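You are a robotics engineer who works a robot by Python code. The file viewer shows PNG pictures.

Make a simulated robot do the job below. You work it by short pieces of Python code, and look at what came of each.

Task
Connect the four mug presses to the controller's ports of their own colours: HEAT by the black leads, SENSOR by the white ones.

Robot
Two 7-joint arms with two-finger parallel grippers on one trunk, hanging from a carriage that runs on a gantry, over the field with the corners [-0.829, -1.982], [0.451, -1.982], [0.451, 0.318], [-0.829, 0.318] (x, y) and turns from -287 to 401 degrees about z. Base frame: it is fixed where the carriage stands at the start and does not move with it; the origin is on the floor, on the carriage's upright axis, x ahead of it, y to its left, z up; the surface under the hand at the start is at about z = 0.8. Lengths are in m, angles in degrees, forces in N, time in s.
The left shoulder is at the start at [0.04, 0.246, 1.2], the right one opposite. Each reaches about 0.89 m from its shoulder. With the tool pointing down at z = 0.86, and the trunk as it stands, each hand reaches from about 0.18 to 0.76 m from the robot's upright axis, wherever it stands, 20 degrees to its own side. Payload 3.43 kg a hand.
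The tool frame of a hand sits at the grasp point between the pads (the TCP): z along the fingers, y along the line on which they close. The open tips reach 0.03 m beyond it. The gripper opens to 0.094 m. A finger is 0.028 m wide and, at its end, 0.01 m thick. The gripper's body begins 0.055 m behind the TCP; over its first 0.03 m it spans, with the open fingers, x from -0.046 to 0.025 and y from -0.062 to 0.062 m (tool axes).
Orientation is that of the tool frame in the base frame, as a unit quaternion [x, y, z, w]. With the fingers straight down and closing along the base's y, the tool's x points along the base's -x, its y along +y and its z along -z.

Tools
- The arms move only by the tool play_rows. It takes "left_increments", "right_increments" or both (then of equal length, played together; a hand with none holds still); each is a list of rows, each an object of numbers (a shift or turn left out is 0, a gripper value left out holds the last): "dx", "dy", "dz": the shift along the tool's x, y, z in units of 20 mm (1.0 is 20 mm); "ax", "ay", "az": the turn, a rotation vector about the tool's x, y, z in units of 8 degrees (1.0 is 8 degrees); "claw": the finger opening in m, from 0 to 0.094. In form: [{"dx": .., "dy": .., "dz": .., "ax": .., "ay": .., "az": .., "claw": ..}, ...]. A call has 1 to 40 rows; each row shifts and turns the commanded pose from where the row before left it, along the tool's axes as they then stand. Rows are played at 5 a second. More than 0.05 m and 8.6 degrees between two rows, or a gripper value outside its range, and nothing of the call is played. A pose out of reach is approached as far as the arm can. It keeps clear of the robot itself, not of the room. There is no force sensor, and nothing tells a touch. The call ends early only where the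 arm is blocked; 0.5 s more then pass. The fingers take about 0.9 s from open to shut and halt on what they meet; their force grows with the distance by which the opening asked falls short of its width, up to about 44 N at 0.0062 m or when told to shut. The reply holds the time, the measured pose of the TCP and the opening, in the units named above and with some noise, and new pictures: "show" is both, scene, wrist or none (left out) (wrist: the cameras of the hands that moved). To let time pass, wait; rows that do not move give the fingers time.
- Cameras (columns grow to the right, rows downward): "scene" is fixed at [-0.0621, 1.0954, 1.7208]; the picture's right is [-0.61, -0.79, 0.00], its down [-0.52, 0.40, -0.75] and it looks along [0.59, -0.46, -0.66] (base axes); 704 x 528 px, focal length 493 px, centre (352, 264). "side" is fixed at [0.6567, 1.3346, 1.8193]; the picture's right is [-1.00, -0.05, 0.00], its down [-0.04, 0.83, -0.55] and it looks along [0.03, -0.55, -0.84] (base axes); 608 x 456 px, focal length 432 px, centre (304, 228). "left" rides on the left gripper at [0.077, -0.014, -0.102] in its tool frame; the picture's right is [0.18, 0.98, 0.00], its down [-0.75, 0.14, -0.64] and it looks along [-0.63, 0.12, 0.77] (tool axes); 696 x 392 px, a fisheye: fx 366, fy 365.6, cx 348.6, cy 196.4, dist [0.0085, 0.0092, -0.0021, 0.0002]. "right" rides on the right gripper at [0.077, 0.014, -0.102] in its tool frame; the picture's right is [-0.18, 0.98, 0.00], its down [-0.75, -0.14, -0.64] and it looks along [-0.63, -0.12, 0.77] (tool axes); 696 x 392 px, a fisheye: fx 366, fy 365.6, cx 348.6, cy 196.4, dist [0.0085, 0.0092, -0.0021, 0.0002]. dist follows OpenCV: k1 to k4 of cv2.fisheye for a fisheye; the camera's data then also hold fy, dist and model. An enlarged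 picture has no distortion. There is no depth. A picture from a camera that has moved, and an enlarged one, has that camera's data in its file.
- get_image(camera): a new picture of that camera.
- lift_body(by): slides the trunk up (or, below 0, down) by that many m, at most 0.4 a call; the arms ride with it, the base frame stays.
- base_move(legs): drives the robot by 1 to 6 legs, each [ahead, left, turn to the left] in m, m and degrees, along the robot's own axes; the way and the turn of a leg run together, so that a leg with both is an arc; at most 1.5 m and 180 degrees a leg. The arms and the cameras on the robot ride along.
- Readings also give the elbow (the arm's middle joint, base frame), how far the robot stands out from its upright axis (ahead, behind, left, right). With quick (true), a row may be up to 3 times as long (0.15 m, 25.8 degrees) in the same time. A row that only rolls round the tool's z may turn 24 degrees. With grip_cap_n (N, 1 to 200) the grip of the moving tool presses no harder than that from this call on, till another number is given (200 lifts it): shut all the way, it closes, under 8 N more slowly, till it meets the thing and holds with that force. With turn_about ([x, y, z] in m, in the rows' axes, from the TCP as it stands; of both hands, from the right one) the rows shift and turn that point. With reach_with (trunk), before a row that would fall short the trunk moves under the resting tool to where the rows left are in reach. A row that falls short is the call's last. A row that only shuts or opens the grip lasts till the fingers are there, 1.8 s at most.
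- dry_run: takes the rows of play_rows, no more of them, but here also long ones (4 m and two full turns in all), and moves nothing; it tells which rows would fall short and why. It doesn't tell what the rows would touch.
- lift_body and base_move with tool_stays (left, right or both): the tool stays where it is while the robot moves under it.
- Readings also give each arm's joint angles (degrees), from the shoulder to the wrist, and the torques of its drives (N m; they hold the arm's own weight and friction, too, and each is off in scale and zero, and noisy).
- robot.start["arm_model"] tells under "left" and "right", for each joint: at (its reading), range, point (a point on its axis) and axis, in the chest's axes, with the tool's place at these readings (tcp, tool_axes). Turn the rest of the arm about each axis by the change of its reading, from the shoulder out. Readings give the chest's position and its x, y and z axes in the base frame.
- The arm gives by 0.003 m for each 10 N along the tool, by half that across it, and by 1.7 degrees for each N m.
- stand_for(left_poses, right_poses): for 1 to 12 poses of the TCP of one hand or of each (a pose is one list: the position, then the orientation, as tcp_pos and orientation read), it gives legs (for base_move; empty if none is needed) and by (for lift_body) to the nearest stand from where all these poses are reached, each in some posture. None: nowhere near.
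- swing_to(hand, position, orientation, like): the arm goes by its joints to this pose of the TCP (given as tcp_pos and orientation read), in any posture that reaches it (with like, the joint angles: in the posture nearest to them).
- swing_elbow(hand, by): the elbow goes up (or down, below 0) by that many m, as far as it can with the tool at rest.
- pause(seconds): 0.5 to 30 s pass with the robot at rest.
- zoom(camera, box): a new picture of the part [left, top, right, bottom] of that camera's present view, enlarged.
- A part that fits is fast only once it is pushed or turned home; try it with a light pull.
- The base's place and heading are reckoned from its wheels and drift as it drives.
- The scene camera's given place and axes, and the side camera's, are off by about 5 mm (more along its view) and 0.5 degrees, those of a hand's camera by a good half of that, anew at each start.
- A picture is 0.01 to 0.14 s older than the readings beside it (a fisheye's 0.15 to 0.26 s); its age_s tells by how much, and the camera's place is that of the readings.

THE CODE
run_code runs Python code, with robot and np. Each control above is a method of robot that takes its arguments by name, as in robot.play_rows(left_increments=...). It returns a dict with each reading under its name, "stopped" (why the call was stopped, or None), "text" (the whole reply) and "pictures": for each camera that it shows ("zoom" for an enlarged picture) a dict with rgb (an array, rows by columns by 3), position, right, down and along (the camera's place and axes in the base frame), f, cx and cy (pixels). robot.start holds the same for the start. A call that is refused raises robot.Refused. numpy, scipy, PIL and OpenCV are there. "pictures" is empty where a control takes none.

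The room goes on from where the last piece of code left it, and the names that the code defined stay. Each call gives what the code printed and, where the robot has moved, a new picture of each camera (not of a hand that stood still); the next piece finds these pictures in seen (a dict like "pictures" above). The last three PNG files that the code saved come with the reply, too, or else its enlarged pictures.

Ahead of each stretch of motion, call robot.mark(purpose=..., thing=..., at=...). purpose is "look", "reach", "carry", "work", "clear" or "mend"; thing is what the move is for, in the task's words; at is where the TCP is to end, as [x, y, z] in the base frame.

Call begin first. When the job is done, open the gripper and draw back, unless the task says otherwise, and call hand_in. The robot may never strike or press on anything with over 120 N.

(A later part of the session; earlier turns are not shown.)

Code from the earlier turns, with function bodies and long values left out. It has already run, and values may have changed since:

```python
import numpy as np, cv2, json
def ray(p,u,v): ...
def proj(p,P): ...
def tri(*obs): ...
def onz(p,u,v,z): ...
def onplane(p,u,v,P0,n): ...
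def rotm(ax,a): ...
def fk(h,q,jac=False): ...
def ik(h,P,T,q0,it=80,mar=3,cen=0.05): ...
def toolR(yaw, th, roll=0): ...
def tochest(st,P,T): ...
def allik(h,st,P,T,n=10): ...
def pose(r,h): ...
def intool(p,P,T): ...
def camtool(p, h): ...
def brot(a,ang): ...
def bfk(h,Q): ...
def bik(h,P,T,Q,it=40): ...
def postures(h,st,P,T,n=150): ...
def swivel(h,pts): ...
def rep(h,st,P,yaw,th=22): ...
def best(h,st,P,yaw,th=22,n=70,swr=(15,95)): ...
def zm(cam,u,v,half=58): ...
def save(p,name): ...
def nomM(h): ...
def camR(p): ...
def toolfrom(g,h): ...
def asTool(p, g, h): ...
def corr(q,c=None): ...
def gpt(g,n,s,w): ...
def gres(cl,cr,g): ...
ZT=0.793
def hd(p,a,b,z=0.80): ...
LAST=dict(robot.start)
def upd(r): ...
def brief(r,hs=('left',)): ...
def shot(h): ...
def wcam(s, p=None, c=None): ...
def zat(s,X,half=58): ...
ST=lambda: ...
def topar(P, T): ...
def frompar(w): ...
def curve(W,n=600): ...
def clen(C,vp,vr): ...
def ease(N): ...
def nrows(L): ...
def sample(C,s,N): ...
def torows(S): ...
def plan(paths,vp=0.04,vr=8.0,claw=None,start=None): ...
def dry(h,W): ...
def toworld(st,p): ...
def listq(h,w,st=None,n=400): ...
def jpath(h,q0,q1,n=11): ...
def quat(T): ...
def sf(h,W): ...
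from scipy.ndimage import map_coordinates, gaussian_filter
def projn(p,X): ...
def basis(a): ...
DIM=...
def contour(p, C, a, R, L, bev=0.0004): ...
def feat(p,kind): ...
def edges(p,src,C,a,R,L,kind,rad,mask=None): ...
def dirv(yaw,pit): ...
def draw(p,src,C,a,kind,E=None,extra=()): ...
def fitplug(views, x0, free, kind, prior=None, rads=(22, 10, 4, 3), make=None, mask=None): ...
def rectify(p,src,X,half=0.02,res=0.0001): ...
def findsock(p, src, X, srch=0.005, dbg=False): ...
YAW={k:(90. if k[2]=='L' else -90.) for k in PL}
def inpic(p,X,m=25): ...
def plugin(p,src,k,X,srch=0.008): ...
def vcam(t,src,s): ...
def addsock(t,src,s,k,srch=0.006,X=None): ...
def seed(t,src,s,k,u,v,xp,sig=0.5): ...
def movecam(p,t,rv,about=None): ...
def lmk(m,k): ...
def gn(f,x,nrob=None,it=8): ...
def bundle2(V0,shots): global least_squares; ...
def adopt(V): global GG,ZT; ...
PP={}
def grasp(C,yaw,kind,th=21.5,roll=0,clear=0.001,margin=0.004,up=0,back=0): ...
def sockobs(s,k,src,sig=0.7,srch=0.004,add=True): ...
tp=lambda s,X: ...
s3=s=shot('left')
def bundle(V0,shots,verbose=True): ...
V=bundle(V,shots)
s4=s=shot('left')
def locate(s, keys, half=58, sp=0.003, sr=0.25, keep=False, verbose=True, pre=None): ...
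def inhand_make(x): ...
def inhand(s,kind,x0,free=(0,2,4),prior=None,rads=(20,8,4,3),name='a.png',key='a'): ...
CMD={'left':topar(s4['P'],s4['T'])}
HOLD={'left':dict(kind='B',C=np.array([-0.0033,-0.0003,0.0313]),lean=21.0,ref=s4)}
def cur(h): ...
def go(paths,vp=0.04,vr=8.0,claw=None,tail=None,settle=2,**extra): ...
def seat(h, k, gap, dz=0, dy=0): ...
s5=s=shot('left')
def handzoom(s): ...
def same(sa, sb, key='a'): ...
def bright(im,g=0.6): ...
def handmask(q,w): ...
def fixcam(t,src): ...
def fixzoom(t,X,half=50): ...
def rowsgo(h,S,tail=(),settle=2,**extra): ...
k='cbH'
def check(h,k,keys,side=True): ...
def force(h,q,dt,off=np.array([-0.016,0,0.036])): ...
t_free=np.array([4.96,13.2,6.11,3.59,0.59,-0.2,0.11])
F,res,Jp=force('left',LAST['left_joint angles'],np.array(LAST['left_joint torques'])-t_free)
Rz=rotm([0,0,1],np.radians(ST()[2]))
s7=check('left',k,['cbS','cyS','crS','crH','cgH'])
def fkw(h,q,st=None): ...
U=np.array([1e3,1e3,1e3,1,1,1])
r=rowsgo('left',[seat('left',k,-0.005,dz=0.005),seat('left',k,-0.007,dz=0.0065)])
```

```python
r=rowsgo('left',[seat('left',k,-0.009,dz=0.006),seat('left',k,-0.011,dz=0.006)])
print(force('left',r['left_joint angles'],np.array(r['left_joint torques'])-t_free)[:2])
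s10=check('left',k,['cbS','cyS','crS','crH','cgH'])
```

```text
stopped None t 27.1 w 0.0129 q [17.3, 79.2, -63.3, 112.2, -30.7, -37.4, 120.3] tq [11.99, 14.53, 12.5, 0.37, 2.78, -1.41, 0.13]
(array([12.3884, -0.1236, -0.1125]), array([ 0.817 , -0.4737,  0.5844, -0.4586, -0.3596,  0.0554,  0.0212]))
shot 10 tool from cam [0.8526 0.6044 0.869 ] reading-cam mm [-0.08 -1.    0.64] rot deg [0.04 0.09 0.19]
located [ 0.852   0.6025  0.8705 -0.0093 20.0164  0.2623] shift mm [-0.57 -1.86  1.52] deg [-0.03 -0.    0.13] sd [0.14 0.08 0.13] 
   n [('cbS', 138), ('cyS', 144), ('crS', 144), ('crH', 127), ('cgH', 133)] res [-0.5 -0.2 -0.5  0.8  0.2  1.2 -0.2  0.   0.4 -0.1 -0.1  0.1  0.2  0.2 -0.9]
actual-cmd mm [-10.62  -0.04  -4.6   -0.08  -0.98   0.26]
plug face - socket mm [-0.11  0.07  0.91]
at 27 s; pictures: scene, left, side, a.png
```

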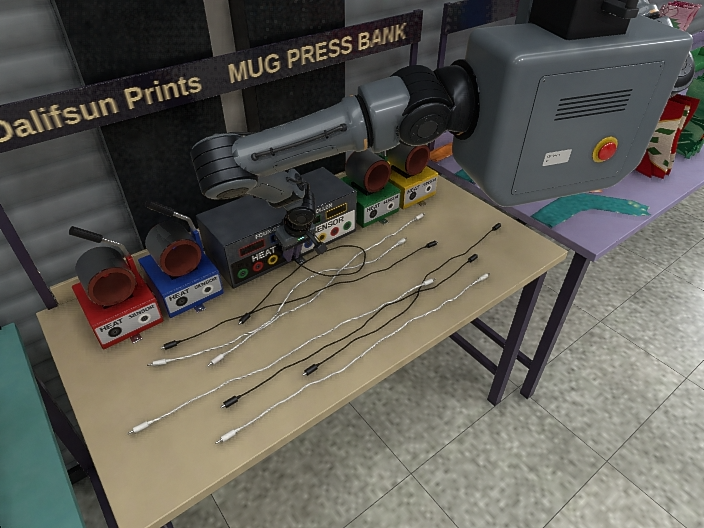

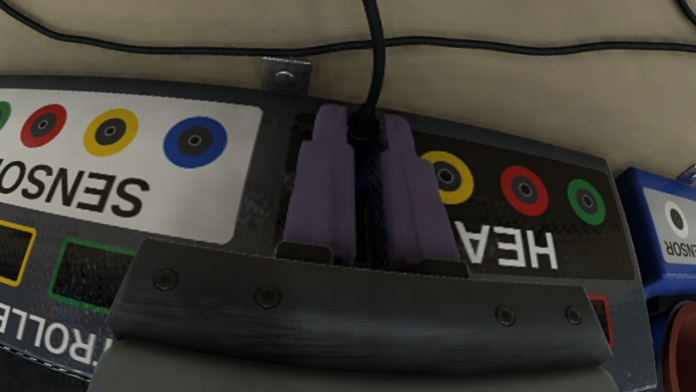

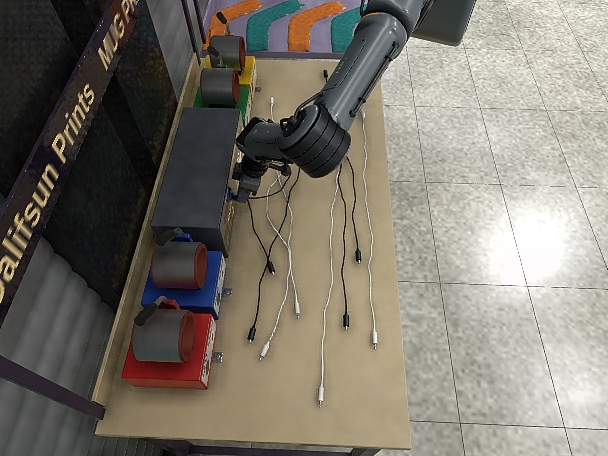

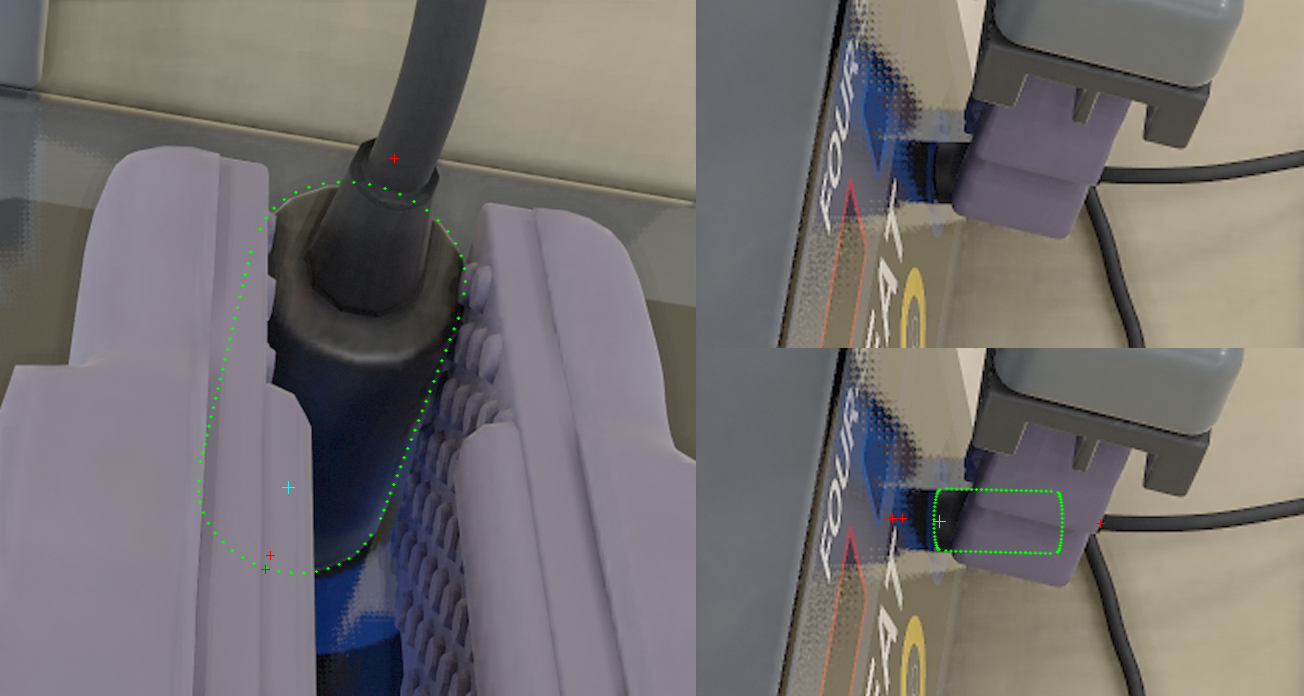

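```python
def quickloc(h,k,keys):
    s=shot(h);locate(s,keys,half=45,verbose=False);H=HOLD[h];a_=inhand_make([0,0,0,0,H['lean']])[1]
    F_=s['P']+s['T']@(H['C']+a_*DIM[H['kind']]['L']/2);print('face-socket',np.round((F_-lmk(V['m'],k))*1e3,2),'actual-cmd',np.round((topar(s['P'],s['T'])-CMD[h])*U,2));return s
r=rowsgo('left',[seat('left',k,-0.014,dz=0.0065)])
print(force('left',r['left_joint angles'],np.array(r['left_joint torques'])-t_free)[0]);quickloc('left',k,['cbS','cyS','crH','cgH'])
robot.mark(purpose='work',thing='light pull on the black plug in the controller\'s blue HEAT port',at=[float(v) for v in seat('left',k,0)[:3]])
r=rowsgo('left',[seat('left',k,-0.007,dz=0.0035),seat('left',k,0.0,dz=0.0003),seat('left',k,0.004,dz=-0.0015)])
print(force('left',r['left_joint angles'],np.array(r['left_joint torques'])-t_free)[0])
s=check('left',k,['cbS','cyS','crS','crH','cgH'])
```

```text
stopped None t 27.8 w 0.0129 q [17.6, 79.1, -63.1, 112.0, -31.4, -37.2, 120.5] tq [14.04, 14.97, 14.29, -0.66, 3.47, -1.72, 0.19]
[16.1779 -0.2147 -0.3983]
shot 11 tool from cam [0.8518 0.6053 0.8701] reading-cam mm [ 0.92 -1.92 -0.28] rot deg [-0.11  0.   -0.01]
face-socket [-0.08 -0.    0.93] actual-cmd [-13.44  -0.15  -4.94  -0.06  -1.3    0.32]
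stopped None t 28.9 w 0.013 q [15.5, 79.7, -64.3, 113.1, -25.3, -39.2, 118.2] tq [2.13, 11.33, 2.86, 3.72, -0.84, 0.5, 0.14]
[-3.7729 -0.2389 -5.1802]
shot 12 tool from cam [0.8515 0.6046 0.8687] reading-cam mm [ 0.09 -0.61  0.79] rot deg [ 0.04  0.27 -0.02]
located [ 0.8509  0.6024  0.8691  0.297  22.1707  0.1076] shift mm [-0.59 -2.19  0.36] deg [-0.03  0.    0.01] sd [0.13 0.08 0.13] 
   n [('cbS', 134), ('cyS', 144), ('crS', 145), ('crH', 128), ('cgH', 127)] res [-0.5 -0.3 -0.6  0.6  0.1  1.2 -0.1  0.2  0.7  0.1  0.  -0.   0.1  0.1 -1.1]
actual-cmd mm [ 3.29 -0.14  1.5   0.23  1.17  0.11]
plug face - socket mm [-0.15  0.02  0.58]
at 29 s; pictures: scene, side, a.png
```

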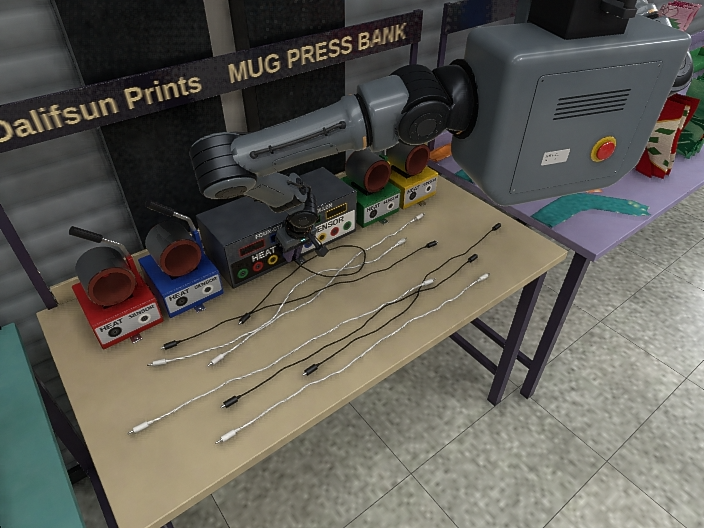

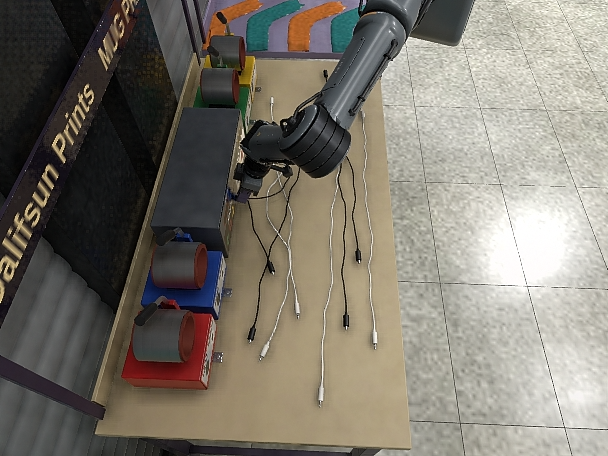

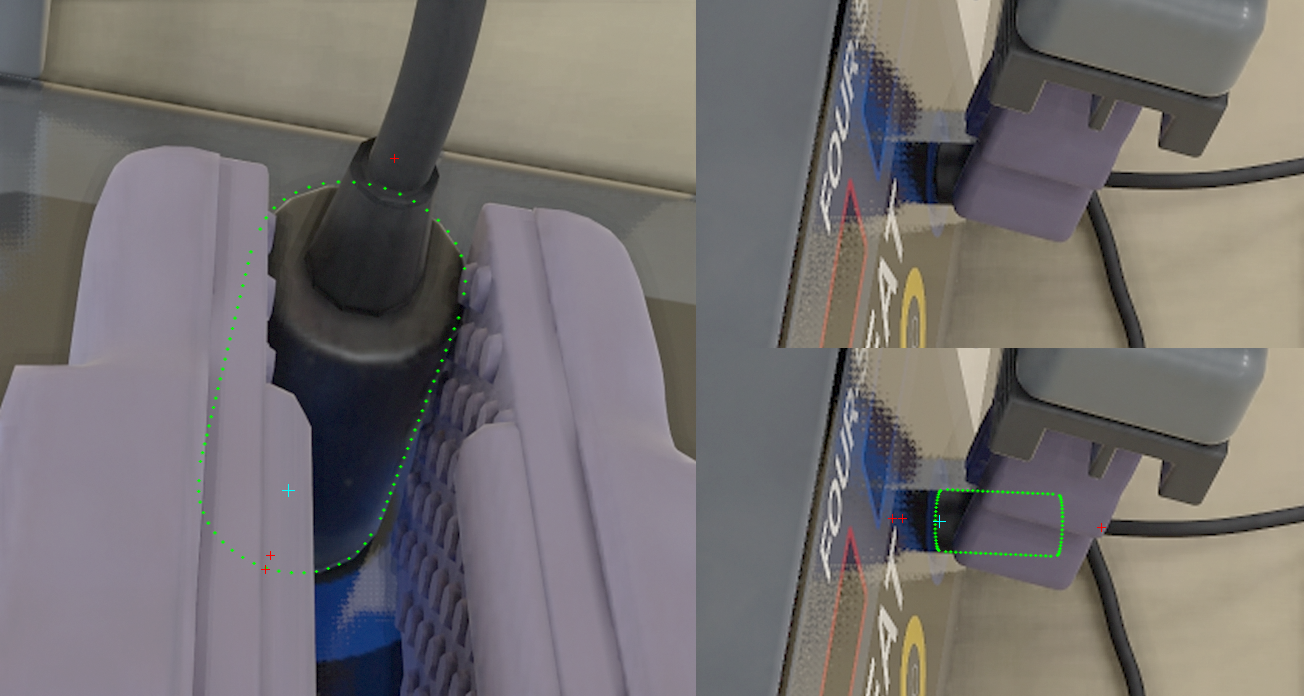

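```python
q=np.array([16.5,79.4,-63.7,112.5,-28.3,-38.2,119.3]);P,T,J,pts=fk('left',q,True)
dt=np.array([14.04,14.97,14.29,-0.66,3.47,-1.72,0.19])-np.array([2.13,11.33,2.86,3.72,-0.84,0.5,0.14])
dp=np.r_[Rz.T@np.array([-16.73,0,-6.44])*1e-3,Rz.T@np.radians([0.21,2.47,-0.29])]
grp=[[0,1],[2,3],[4,5,6]];A=np.stack([-(J[:,g_]@dt[g_]) for g_ in grp],1);w=np.array([1,1,1,.3,.3,.3])
from scipy.optimize import nnls
c,rs=nnls(A*w[:,None],dp*w);print('joint stiffness',1/np.maximum(c,1e-9),'res',(A@c-dp)*1e3)
grp=[[0,1,2,3],[4,5,6]];A=np.stack([-(J[:,g_]@dt[g_]) for g_ in grp],1)
c,rs=nnls(A*w[:,None],dp*w);print('joint stiffness',1/np.maximum(c,1e-9),'res',(A@c-dp)*1e3)
CJ=np.r_[[c[0]]*4,[c[1]]*3]
def give(h,q):
    F,res,Jp=force(h,q,np.zeros(7));P,T,J,pts=fk(h,np.array(q),True);Rz=rotm([0,0,1],np.radians(ST()[2]))
    dq=CJ*(Jp.T@(Rz.T@[1,0,0]));return Rz@(Jp@dq),np.degrees(Rz@(J[3:]@dq))
print(give('left',q))
a=robot.zoom(camera='side',box=[220,230,340,380])['pictures']['zoom'];b=robot.zoom(camera='scene',box=[215,200,455,350])['pictures']['zoom']
```

```text
joint stiffness [ 770.514  1179.236   347.9765] res [ 0.5842  0.3108 -2.3675  2.5022 -5.4358 -8.0163]
joint stiffness [900.7691 383.2686] res [ 0.4761  0.1274 -2.1833  2.6635 -5.8897 -8.4291]
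(array([0.0007, 0.    , 0.0004]), array([-0.0088, -0.0914,  0.0358]))
at 29 s; pictures: 200_zoom.png, 201_zoom.png
```

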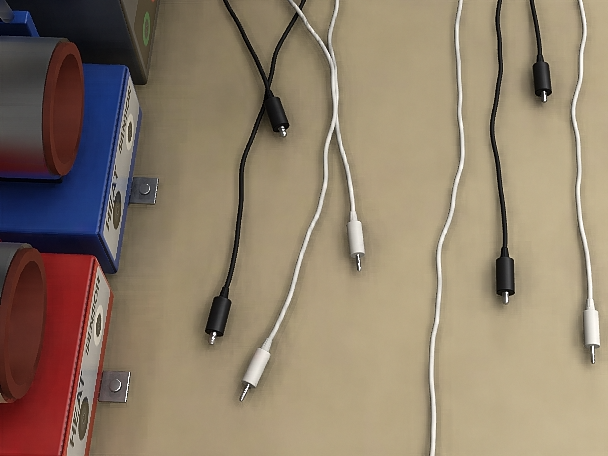

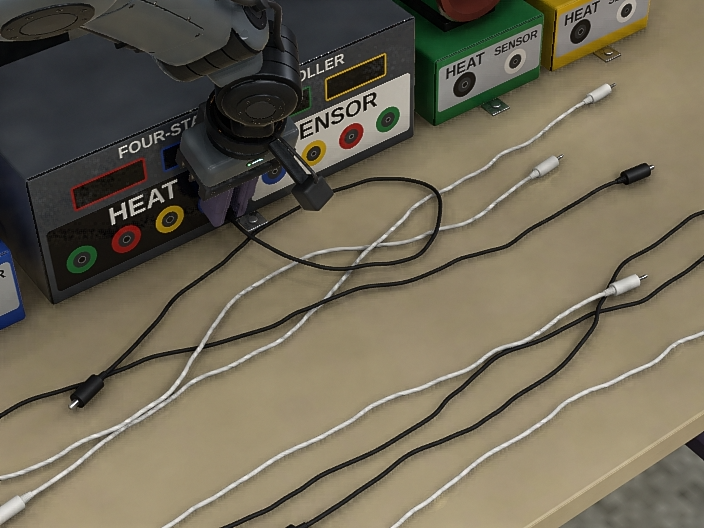

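```python
def release(h,k,w=0.026):
    e=seat(h,k,0.0005)
    robot.mark(purpose='clear',thing='let go of the seated plug',at=[float(v) for v in e[:3]+[-0.02,0,0.04]])
    rows=torows([cur(h),e]);rows[0]['claw']=w;CMD[h]=e.copy();return rows+[{'dx':0.0},{'dx':0.0}]
def go(paths,vp=0.04,vr=8.0,claw=None,tail=None,settle=2,head=None,test=False,**extra):
    kw,Ss=plan(paths,vp,vr,claw)
    for h in paths: kw[h+'_increments']=(head[h] if head else [])+kw[h+'_increments']+[dict(t) for t in (tail or [])]+[{'dx':0.0} for _ in range(settle)]
    t=robot.dry_run(**kw)['text']
    if test: print('test:',len(kw[list(kw)[0]]),t);return Ss
    if not t.startswith('every row') and 'reach_with' not in extra: print('NOT MOVED:',t);return None
    r=upd(robot.play_rows(**kw,**extra));brief(r,tuple(paths))
    for h in paths:
        CMD[h]=Ss[h][-1].copy();print(h,'rows',len(kw[h+'_increments']),'cmd',np.round(CMD[h],4),'reading-cmd',np.round((topar(*pose(r,h))-CMD[h])*U,1),'tq',r[h+'_joint torques'])
    return r
def letgo(h,k,w=0.026):
    rows=release(h,k,w);r=upd(robot.play_rows(**{h+'_increments':rows[:2]}));print('released',r['stopped'],r[h+'_grip_width'])
letgo('left','cbH')
c=cur('left');g=grasp(PP['WbR'],YAW['WbR'],'W',21,0,0.001,up=0.028,back=0.003)
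robot.mark(purpose='reach',thing='right plug of the white lead for blue SENSOR',at=[float(v) for v in g[:3]])
r=go({'left':[c+[-0.028,0,0.055,0,0,0],[0.79,0.46,0.935,-40,21],[g[0]+0.003,g[1]+0.02,0.92,g[3]+3,21],g]},vp=0.04,claw={'left':(0.5,0.023)})
def lookplug(h,k,C=None,zs=0.0012,rads=(40,15,6,3),name='a.png',half=62):
    s=shot(h);s['P0'],s['T0']=s['P'],s['T'];s['P'],s['T']=frompar(CMD[h]);kind=k[0];d=DIM[kind];C=PP[k] if C is None else C
    s['a']=zat(s,C,half);p=wcam(s,s['a'])
    x,Es,m,n=plugin(p,s['a'],k,np.r_[C[:2],ZT+d['R']+1e-3] if 0 else C,0.006) if 0 else (None,)*4
    F=feat(s['a'],kind);best=(-1e9,None);Xc,N,K=contour(p,C,dirv(YAW[k],0),d['R'],d['L']);uv=projn(p,Xc);c=projn(p,C)[0];n_=uv-c;n_/=np.linalg.norm(n_,axis=1,keepdims=True)
    for du in np.arange(-90,91,5):
        for dv in np.arange(-90,91,5):
            a=uv+[du,dv]+n_*8;b=uv+[du,dv]-n_*8
            sc=np.clip(map_coordinates(F,a.T[::-1],order=0,mode='nearest')-map_coordinates(F,b.T[::-1],order=0,mode='nearest'),-50,50).sum()
            if sc>best[0]:best=(sc,c+[du,dv])
    X=onz(p,*best[1],C[2]);hm=handmask(corr(asTool(s['a'],s['g'],h)),s['w']);mk=lambda X_,K:hm((X_-s['P'])@s['T'],K)
    x,Es,m,n=fitplug([(p,s['a'])],[*X,YAW[k],0,d['R'],d['L']],[0,1,2,3],kind,prior={2:(ZT+d['R'],zs*0.5)},rads=(14,7,4,3),mask=mk)
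    x2,_,m2,n2=fitplug([(p,s['a'])],x,[0,1,2,3,4],kind,rads=(4,3),mask=mk)
    print(k,np.round(x[:4],4),'vs map mm',np.round((x[:3]-C)*1e3,1),'med %.2f'%m,n,'| free: dz %.2f pitch %.1f'%((x2[2]-ZT-d['R'])*1e3,x2[4]))
    s['im']=draw(p,{'rgb':bright(s['a']['rgb'],0.8)},x[:3],dirv(x[3],0),kind,Es[0]);save(s['im'],name);s['x']=x;return s
sl=lookplug('left','WbR')
```

```text
released None 0.0262
stopped: None | t 33.3 | base [0.3858, 0.3113, -20.1] chest z 1.3787
left [0.7531, 0.3063, 0.8611] [0.646, 0.742, -0.117, 0.139] w 0.023 q [30.0, 45.9, -70.1, 110.0, -48.4, -37.8, 60.7] elbow [0.7161, 0.6899, 1.1618]
left rows 16 cmd [  0.7538   0.3036   0.863  -82.2     21.       0.    ] reading-cmd [-0.7  2.7 -1.9  0.2 -0.1  0.3] tq [9.61, 3.82, 6.97, 5.85, 0.54, 0.24, 0.15]
shot 13 tool from cam [0.7524 0.3054 0.86  ] reading-cam mm [0.68 0.93 1.09] rot deg [ 0.23 -0.    0.06]
WbR [  0.7564   0.2872   0.81   -82.7283] vs map mm [0.3 0.1 2.5] med 0.29 72 | free: dz 2.88 pitch -0.7
at 33 s; pictures: scene, left, side, a.png
```

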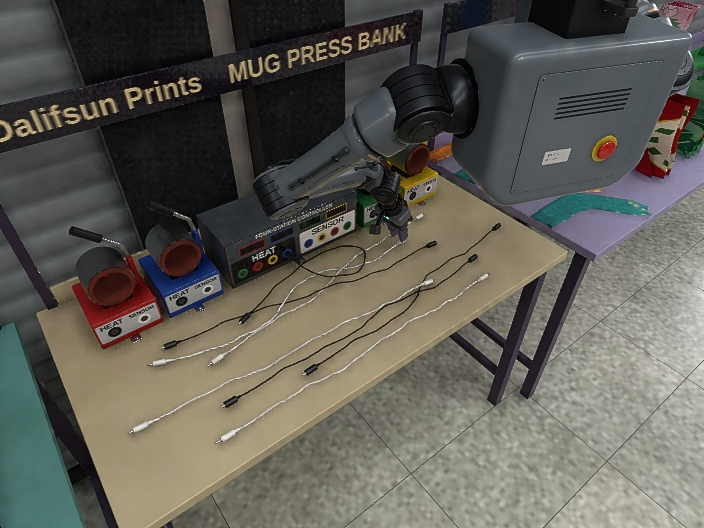

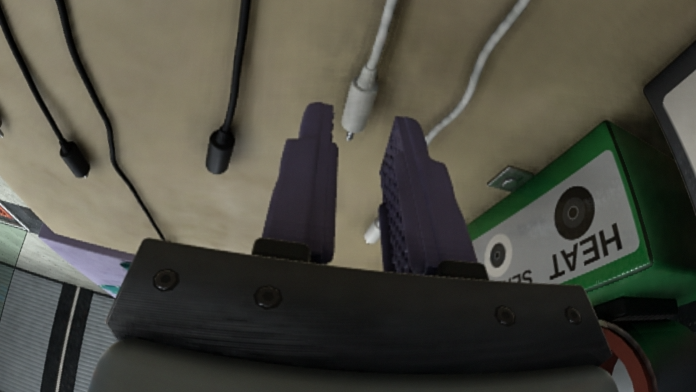

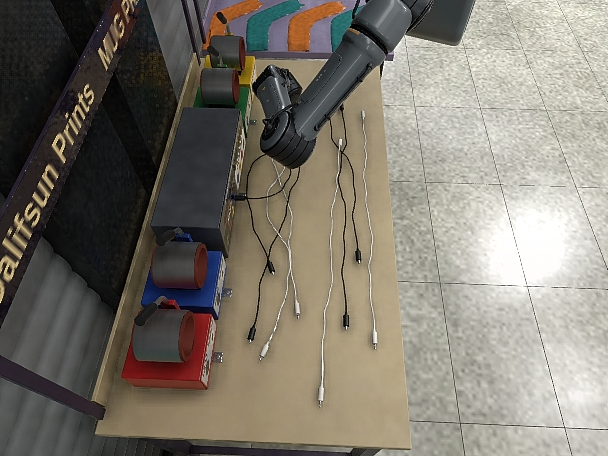

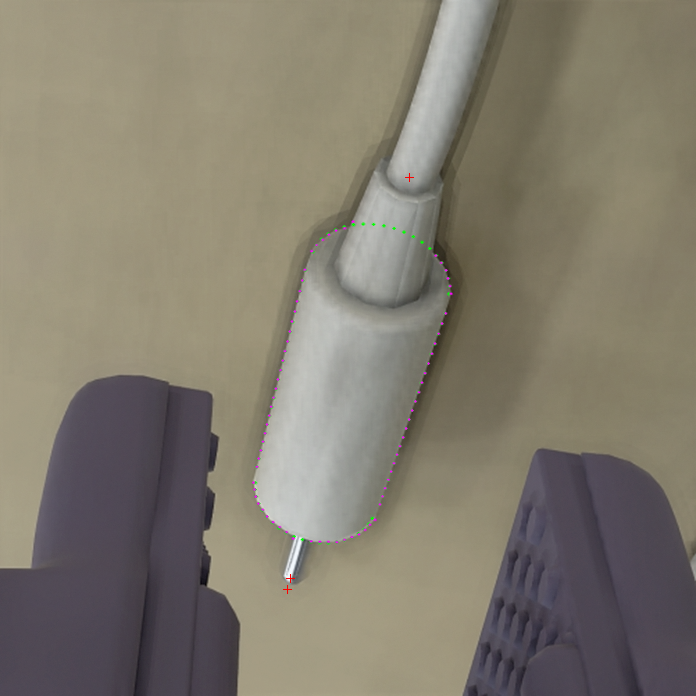

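```python
s=sl;locate(s,['pgH','pgS'],half=45);print('loc-cmd',np.round((topar(s['P'],s['T'])-CMD['left'])*U,2))
p=wcam(s,s['a']);d=DIM['W']
x,Es,m,n=fitplug([(p,s['a'])],s['x'],[0,1,2,3],'W',rads=(14,7,4,3));print(x,(x[:3]-PP['WbR'])*1e3,m,n)
x,Es,m,n=fitplug([(p,s['a'])],[*x[:2],ZT+d['R'],*x[3:]],[0,1,3,5,6],'W',rads=(14,7,4,3));print(np.round(x,5),(x[:3]-PP['WbR'])*1e3,m,n)
```

```text
located [  0.7531   0.304    0.8612 -82.1085  21.0586   0.3422] shift mm [ 0.71 -1.37  1.22] deg [ 0.1  -0.02 -0.03] sd [0.46 0.26 0.6 ] 
   n [('pgH', 145), ('pgS', 143)] res [-0.   0.1  0.2  0.  -0.1 -0.2]
loc-cmd [-0.72  0.41 -1.75  0.09  0.06  0.34]
[  0.756    0.2877   0.8083 -82.6209   0.       0.0061   0.0282] [-0.1242  0.5675  0.8599] 0.2511343849414962 72
[  0.7562   0.2868   0.8075 -82.6151   0.       0.0061   0.0282] [ 0.1394 -0.3179  0.    ] 0.16802247285049512 72
at 33 s; pictures: 208_zoom.png, 209_zoom.png
```

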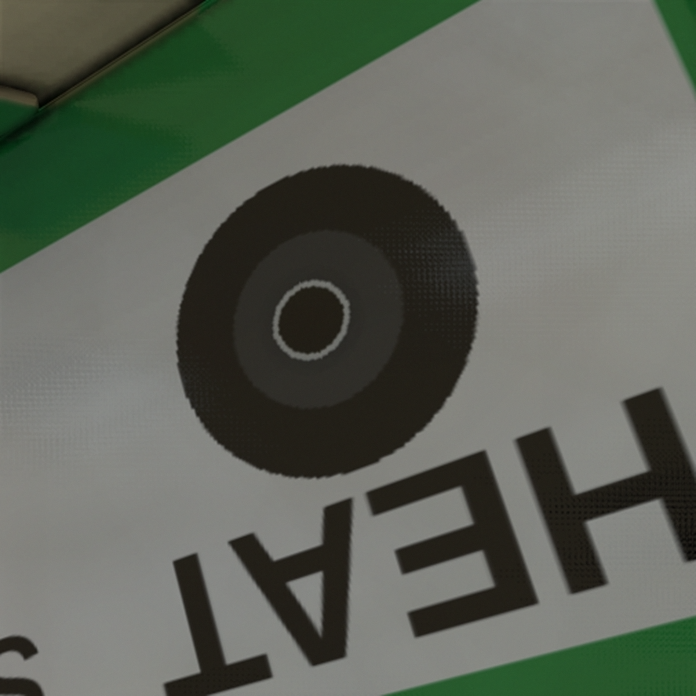

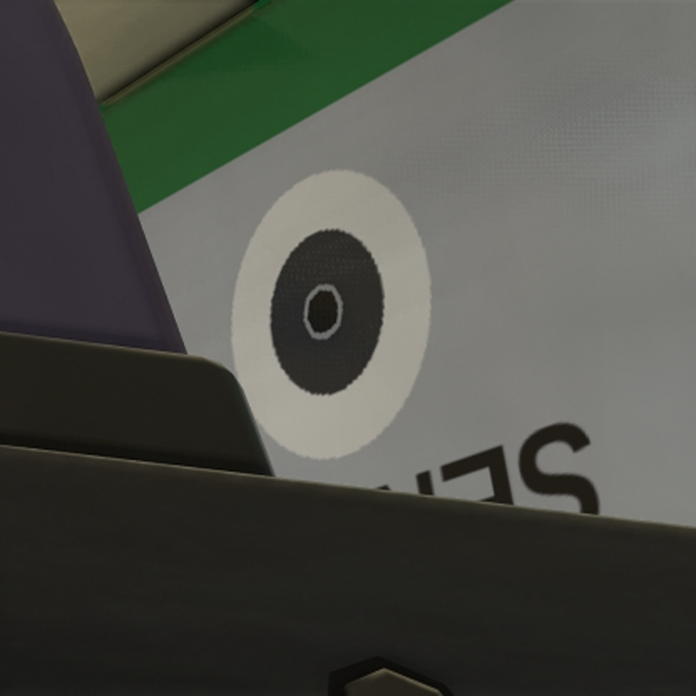

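```python
DIM['W'].update(R=0.0061,L=0.0282,pin=0.0145)
CMD['left']=topar(sl['P'],sl['T'])
def pick(h,k,C,yaw,th=21,roll=0,clear=0.001,margin=0.004,keys=(),free=(0,1,2)):
    kind=k[0];g=grasp(C,yaw,kind,th,roll,clear,margin)
    r=go({h:[g]},vp=0.014,tail=[{'dx':0.0},{'claw':0.0}],settle=1)
    return afterpick(h,k,C,yaw,th,keys,free)
def afterpick(h,k,C,yaw,th,keys=(),free=(0,1,2)):
    kind=k[0];s=shot(h)
    if keys:locate(s,keys,half=45);print('loc-cmd',np.round((topar(s['P'],s['T'])-CMD[h])*U,2))
    else:s['P'],s['T']=frompar(CMD[h])
    handzoom(s);Ct=s['T'].T@(np.array(C)-s['P']);print('expected in hand',np.round(Ct*1e3,2))
    # keep the height over the table as the known quantity; slide along the plug's axis and sideways
    up=s['T'].T@[0,0,1.];ax=inhand_make([0,0,0,0,th])[1];q=corr(asTool(s['a'],s['g'],h));d=DIM[kind]
    mk=lambda x:(np.array([Ct[0],0,Ct[2]])+ax*x[0]+np.array([0,1.,0])*x[1]+np.cross(ax,[0,-1.,0])*np.sign(np.cross(ax,[0,-1.,0])@up)*x[2],inhand_make([0,0,0,0,x[4]])[1])
    x,Es,m,n=fitplug([(q,s['a'])],[0,0,0,0,th,d['R'],d['L']],[0,1,2,4],kind,prior={1:(-0.0001,0.0001),2:(0,0.00015),4:(th,0.1)},rads=(20,8,4,3),make=mk,mask=handmask(q,s['w']))
    Ch,a=mk(x);print('fit: along %.2f side %.2f up %.2f lean %.2f med %.2f n %d'%(x[0]*1e3,x[1]*1e3,x[2]*1e3,x[4],m,n),np.round(Ch*1e3,2))
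    HOLD[h]=dict(kind=kind,C=Ch,lean=x[4],ref=s,name=k);save(draw(q,{'rgb':bright(s['a']['rgb'],0.8)},Ch,a,kind,Es[0]),'a.png');return s
sp=pick('left','WbR',[0.7561,0.2872,0.8079],-82.6,keys=['pgH','pgS'])
```

```text
stopped: None | t 35.0 | base [0.3858, 0.3113, -20.1] chest z 1.3783
left [0.7544, 0.3015, 0.8354] [0.648, 0.74, -0.123, 0.134] w 0.0106 q [30.2, 44.1, -72.7, 105.0, -44.5, -35.7, 56.9] elbow [0.7153, 0.6825, 1.1551]
left rows 5 cmd [  0.7543   0.3007   0.8354 -82.6     21.       0.    ] reading-cmd [ 0.1  0.8  0.   0.1 -0.1 -0.5] tq [10.22, 2.96, 6.59, 6.06, 0.43, 0.13, 0.18]
shot 14 tool from cam [0.7535 0.3018 0.835 ] reading-cam mm [ 0.87 -0.33  0.4 ] rot deg [ 0.04  0.01 -0.02]
located [  0.7549   0.3003   0.8352 -82.5492  20.8671  -0.4617] shift mm [ 1.37 -1.5   0.16] deg [ 0.12 -0.   -0.07] sd [0.51 0.42 0.57] 
   n [('pgH', 144), ('pgS', 63)] res [ 0.1  0.1 -0.  -0.1 -0.3 -0.7]
loc-cmd [ 0.56 -0.39 -0.23  0.05 -0.13 -0.46]
expected in hand [-2.6  -0.3  30.17]
fit: along 0.03 side -0.43 up -0.00 lean 20.99 med 0.51 n 19 [-2.62 -0.43 30.18]
at 35 s; pictures: scene, left, side, a.png
```

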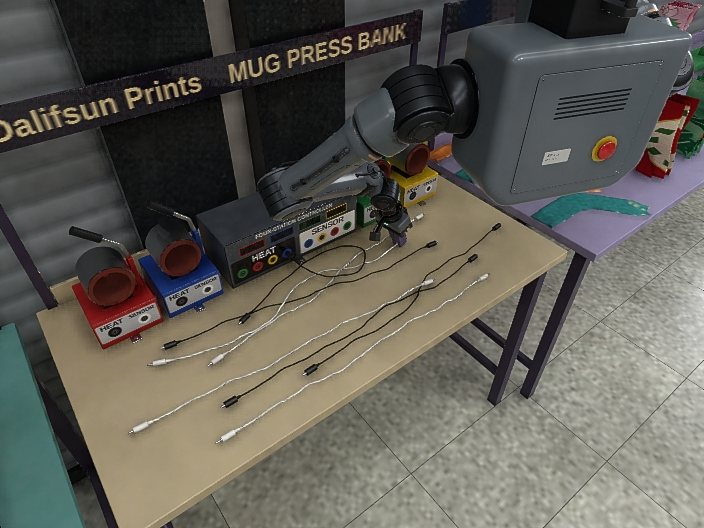

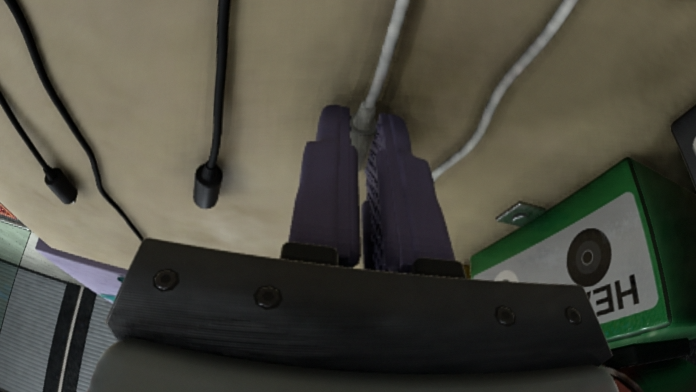

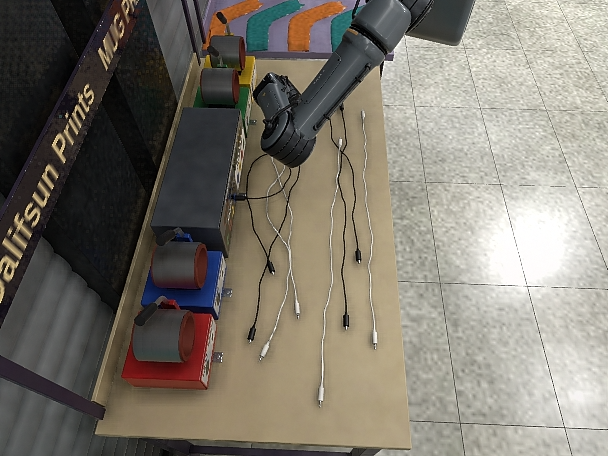

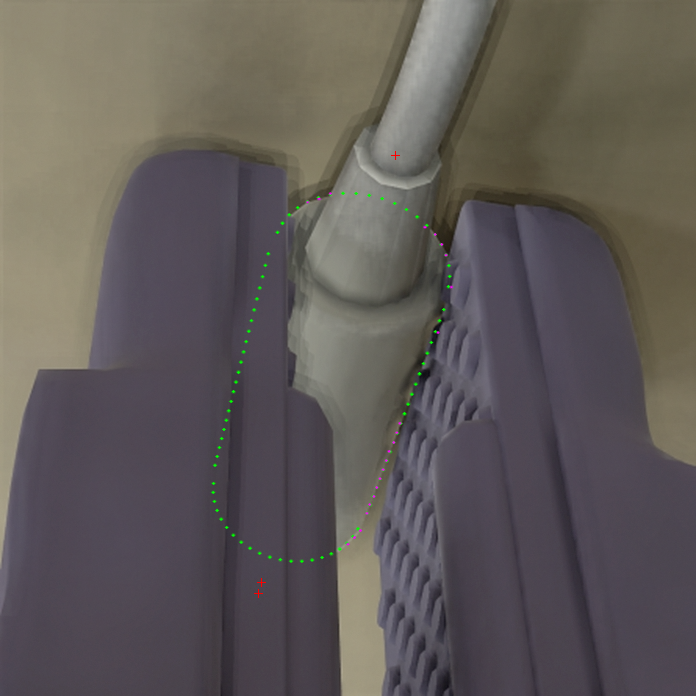

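```python
k='cbS';e=seat('left',k,0.026)
robot.mark(purpose='carry',thing='white lead plug to the controller\'s blue SENSOR port',at=[float(v) for v in e[:3]])
c=cur('left')
r=go({'left':[c+[0,0.01,0.075,3,0,0],[0.75,0.43,0.925,-38,21],[0.745,e[1],0.895,0,21],[0.785,e[1],e[2]+0.002,0,21],e]},vp=0.035,vr=7.5)
def precheck(h,k,keys):
    global t_free
    t_free=np.array(LAST[h+'_joint torques']);s=shot(h);locate(s,keys,half=45,keep=True);handzoom(s);H=HOLD[h];q=corr(asTool(s['a'],s['g'],h));a_=inhand_make([0,0,0,0,H['lean']])[1]
    print('loc-cmd',np.round((topar(s['P'],s['T'])-CMD[h])*U,2));CMD[h]=topar(s['P'],s['T'])
    im=draw(q,{'rgb':bright(s['a']['rgb'],.7)},H['C'],a_,H['kind'],None,[s['T'].T@(lmk(V['m'],k)-s['P'])])
    src,p=fixzoom('side',lmk(V['m'],k)-[0.025,0,0],25);b=bright(src['rgb'],.7);b2=draw(p,{'rgb':b},s['P']+s['T']@H['C'],s['T']@a_,H['kind'],None,[lmk(V['m'],k)])
    ref=draw(q,{'rgb':bright(same(H['ref'],s),.7)},H['C'],a_,H['kind'])
    save(np.hstack([ref[:,150:550],im[:,150:550],np.vstack([b[54:402],b2[54:402]])]),'a.png');print('give',give(h,LAST[h+'_joint angles']));return s
s=precheck('left',k,['cyS','crS','cgS','crH','cyH','cgH'])
```

```text
stopped: None | t 38.7 | base [0.3858, 0.3113, -20.1] chest z 1.379
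left [0.8248, 0.5317, 0.8666] [0.001, 0.983, 0.001, 0.182] w 0.0106 q [16.4, 70.4, -61.7, 116.4, -35.4, -49.7, 124.5] elbow [0.6656, 0.7997, 1.2461]
left rows 18 cmd [ 0.8267  0.531   0.8683  0.0686 20.9933  0.    ] reading-cmd [-1.9  0.7 -1.7 -0.2 -0.   0.1] tq [6.25, 10.58, 6.3, 4.66, 0.51, -0.33, 0.14]
shot 15 tool from cam [0.8255 0.5309 0.8673] reading-cam mm [-0.7   0.79 -0.69] rot deg [ 0.07 -0.01 -0.06]
located [ 0.8252  0.5299  0.8678 -0.0513 20.9698  0.0382] shift mm [-0.28 -1.    0.46] deg [-0.02 -0.   -0.02] sd [0.13 0.08 0.24] 
   n [('cyS', 144), ('crS', 144), ('cgS', 144), ('crH', 127), ('cyH', 141), ('cgH', 120)] res [ 0.1 -0.1  0.6  0.  -0.   0.4 -0.   0.1  0.2 -0.3 -0.1  0.2 -0.3  0.  -0.7  0.5  0.2 -0.5]
loc-cmd [-1.51 -1.09 -0.52 -0.12 -0.02  0.04]
give (array([0.0007, 0.0001, 0.0004]), array([-0.0048, -0.0837,  0.042 ]))
at 39 s; pictures: scene, left, side, a.png
```

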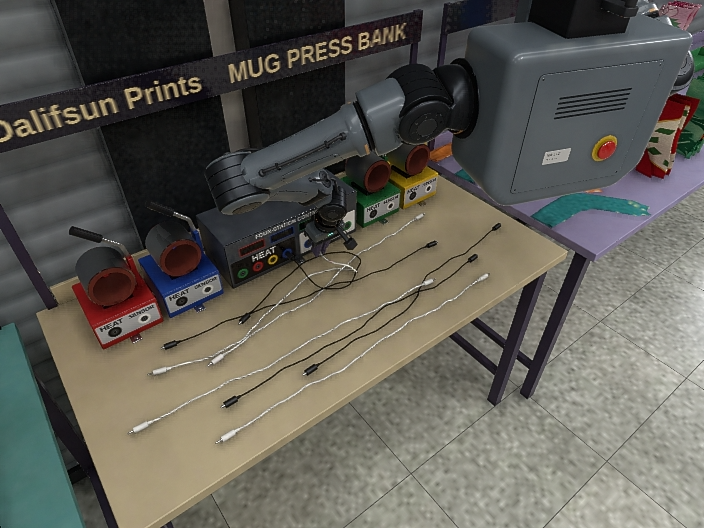

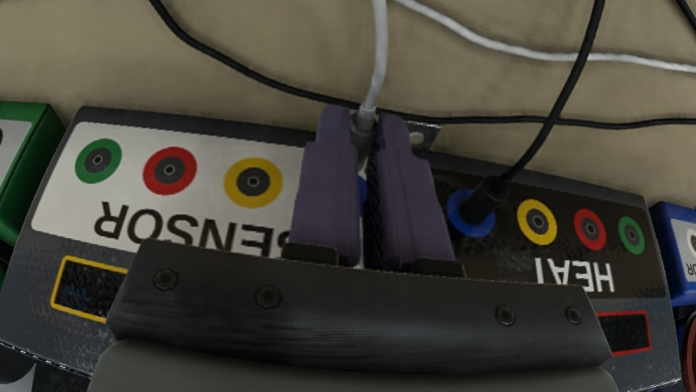

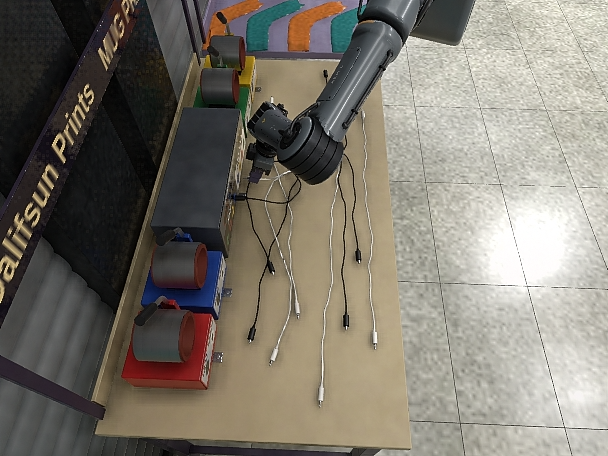

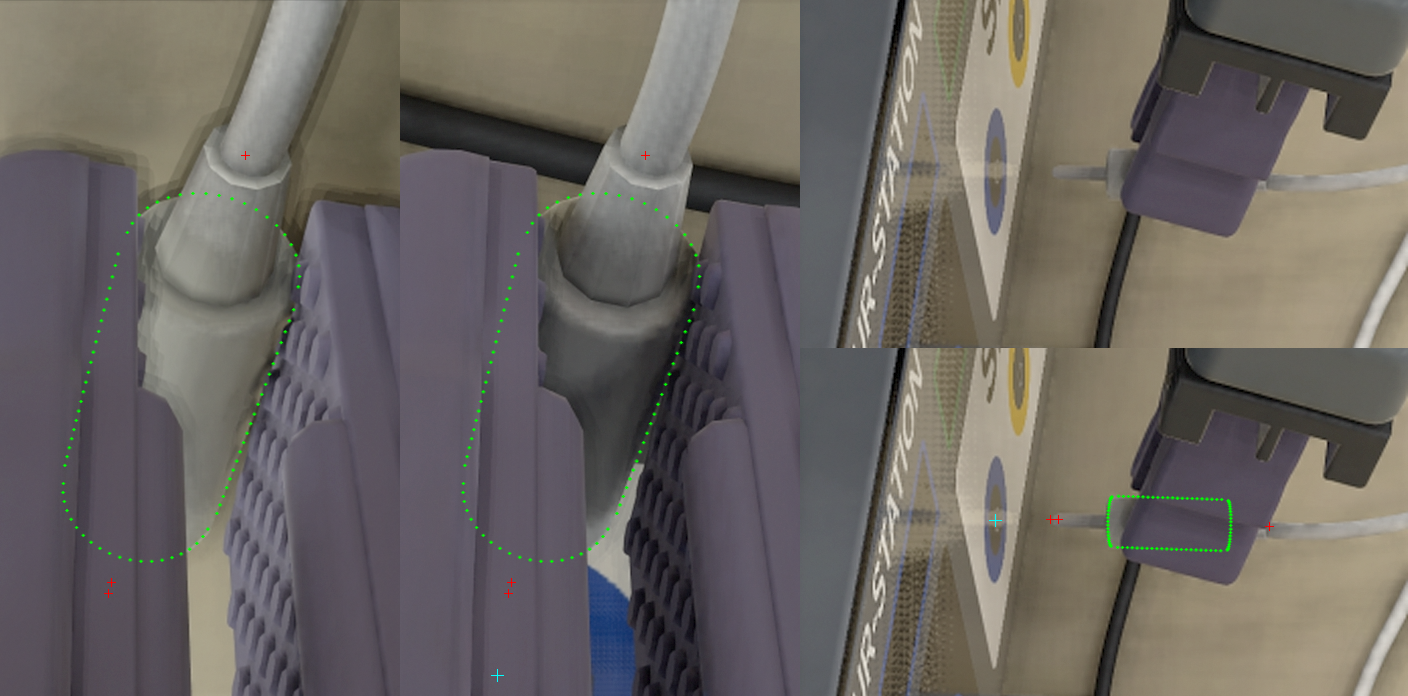

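```python
robot.mark(purpose='work',thing='press the white plug into the controller\'s blue SENSOR port',at=[float(v) for v in seat('left',k,0)[:3]])
r=rowsgo('left',[seat('left',k,g_,dz=z_*1e-3) for g_,z_ in((0.021,0),(0.016,0),(0.012,0),(0.008,0),(0.004,0.7),(0.0,1.8))])
def fz(h,r): print('force',np.round(force(h,r[h+'_joint angles'],np.array(r[h+'_joint torques'])-t_free)[0],1))
fz('left',r);KEYS=['cyS','crS','cgS','crH','cyH']
s=check('left',k,KEYS)
```

```text
stopped None t 40.4 w 0.0106 q [18.7, 69.1, -59.6, 113.0, -40.5, -46.5, 125.7] tq [11.54, 12.25, 10.54, 1.62, 1.66, -1.41, 0.2]
force [ 9.4  0.7 -0.8]
shot 16 tool from cam [0.8472 0.5324 0.8688] reading-cam mm [0.92 0.04 0.7 ] rot deg [-0.12  0.16 -0.05]
located [ 0.8475  0.531   0.8691 -0.0058 19.9699 -0.1095] shift mm [ 0.34 -1.32  0.32] deg [-0.12 -0.   -0.03] sd [0.13 0.07 0.15] 
   n [('cyS', 144), ('crS', 145), ('cgS', 144), ('crH', 125), ('cyH', 143)] res [ 0.1  0.1  0.6 -0.2 -0.2  0.4  0.2  0.2  0.4  0.3  0.3  0.1 -0.4 -0.3 -1.2]
actual-cmd mm [-5.2   0.01 -0.96 -0.07 -1.02 -0.11]
plug face - socket mm [-5.69 -0.08  0.36]
at 40 s; pictures: scene, left, side, a.png
```

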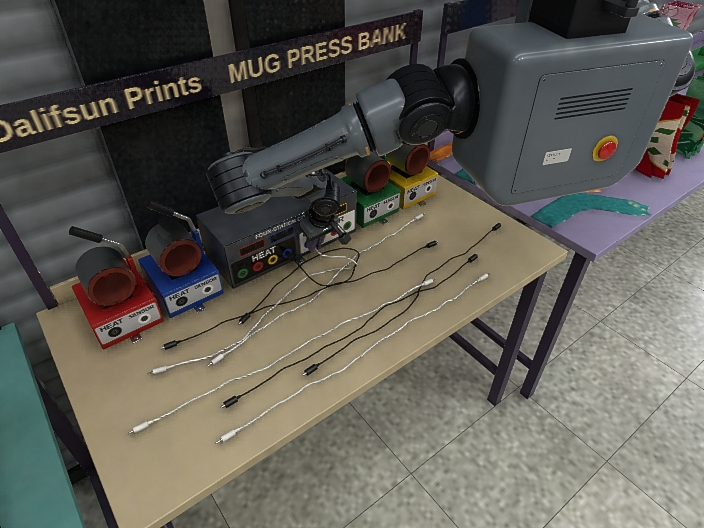

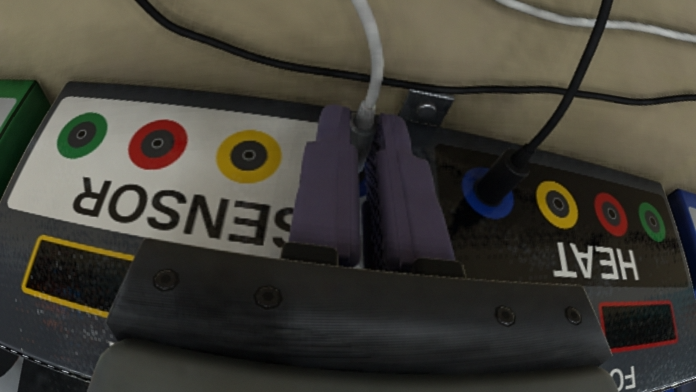

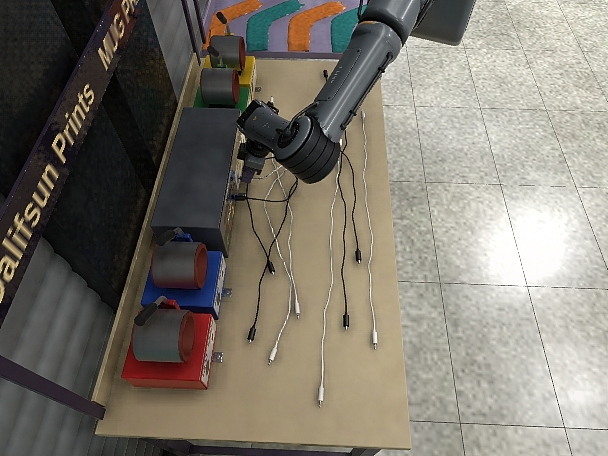

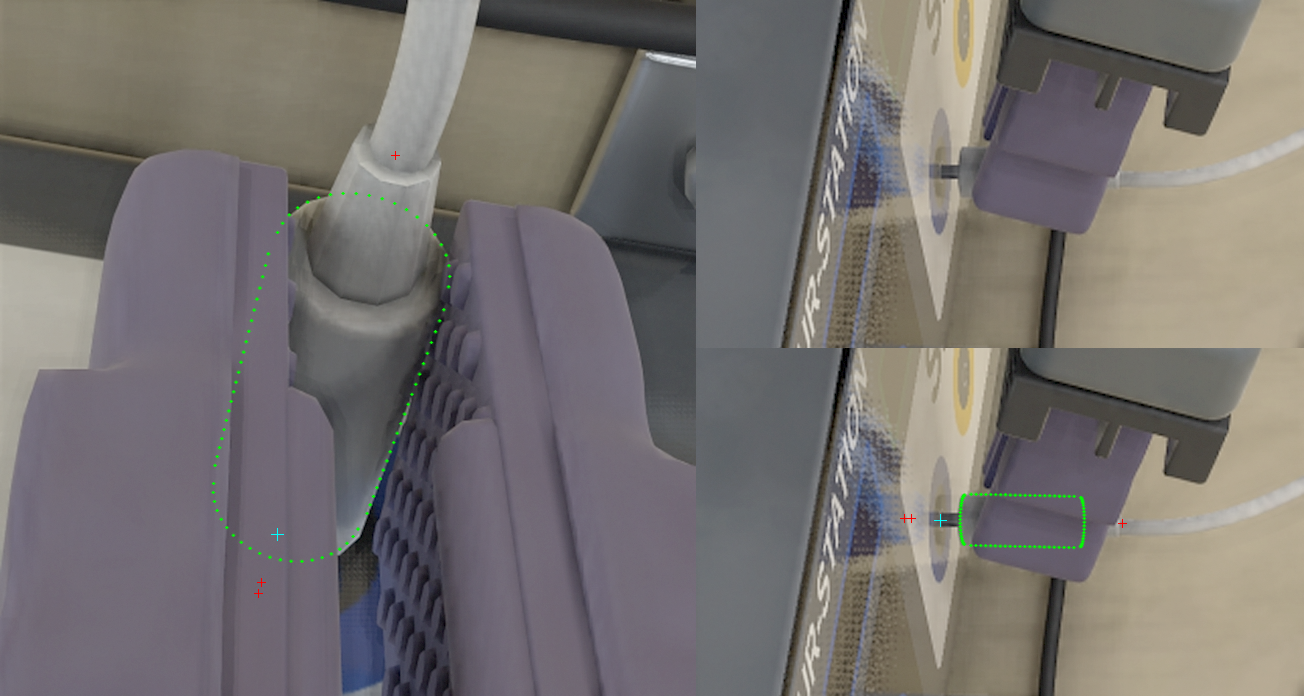

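```python
def face(h,k,s):
    H=HOLD[h];a_=inhand_make([0,0,0,0,H['lean']])[1];return (s['P']+s['T']@(H['C']+a_*DIM[H['kind']]['L']/2)-lmk(V['m'],k))*1e3
def home(h,k,keys,sched,dy=0):
    r=rowsgo(h,[seat(h,k,g_*1e-3,dz=z_*1e-3,dy=dy*z_*1e-3) for g_,z_ in sched]);fz(h,r);s=quickloc(h,k,keys);return face(h,k,s)
def tug(h,k,keys,z0,dy=0):
    robot.mark(purpose='work',thing='light pull on the seated plug',at=[float(v) for v in seat(h,k,0)[:3]])
    r=rowsgo(h,[seat(h,k,g_*1e-3,dz=z_*1e-3,dy=dy*z_*1e-3) for g_,z_ in((-6,z0*0.5),(0,0.2),(3.5,-z0*0.2))]);fz(h,r);return check(h,k,keys)
f=home('left',k,KEYS,((-4,2.6),(-8,3.3),(-11,3.7),(-13,4.1)))
if f[0]>-0.6: s=tug('left',k,KEYS,4.1)
else: s=check('left',k,KEYS)
```

```text
stopped None t 41.7 w 0.0106 q [19.7, 68.4, -58.7, 111.6, -43.2, -45.1, 126.2] tq [16.23, 14.01, 15.0, -1.15, 3.06, -2.74, 0.2]
force [18.9  1.7 -1.2]
shot 17 tool from cam [0.8535 0.5327 0.8695] reading-cam mm [-0.36 -0.79 -0.92] rot deg [-0.05  0.13 -0.2 ]
face-socket [-0.26 -0.01  0.07] actual-cmd [-12.3    0.14  -3.1   -0.28  -1.98  -0.08]
stopped None t 42.8 w 0.0106 q [18.0, 69.1, -59.6, 112.9, -38.2, -47.2, 124.3] tq [5.07, 11.07, 5.25, 4.35, -0.22, -0.21, 0.17]
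force [-2.5  1.5  0.1]
shot 18 tool from cam [0.8518 0.5319 0.8687] reading-cam mm [ 0.53 -0.01 -0.95] rot deg [-0.11  0.1  -0.03]
located [ 0.8524  0.531   0.8686  0.2155 21.0797 -0.2158] shift mm [ 0.62 -0.9  -0.19] deg [-0.06 -0.    0.01] sd [0.13 0.07 0.13] 
   n [('cyS', 144), ('crS', 142), ('cgS', 146), ('crH', 129), ('cyH', 143)] res [-0.1  0.   1.1 -0.  -0.   0.6  0.3 -0.   0.1 -0.1 -0.3  0.4 -0.   0.2 -0.5]
actual-cmd mm [ 3.16 -0.02  1.1   0.15  0.09 -0.22]
plug face - socket mm [-0.3  -0.06  0.33]
at 43 s; pictures: scene, left, side, a.png
```

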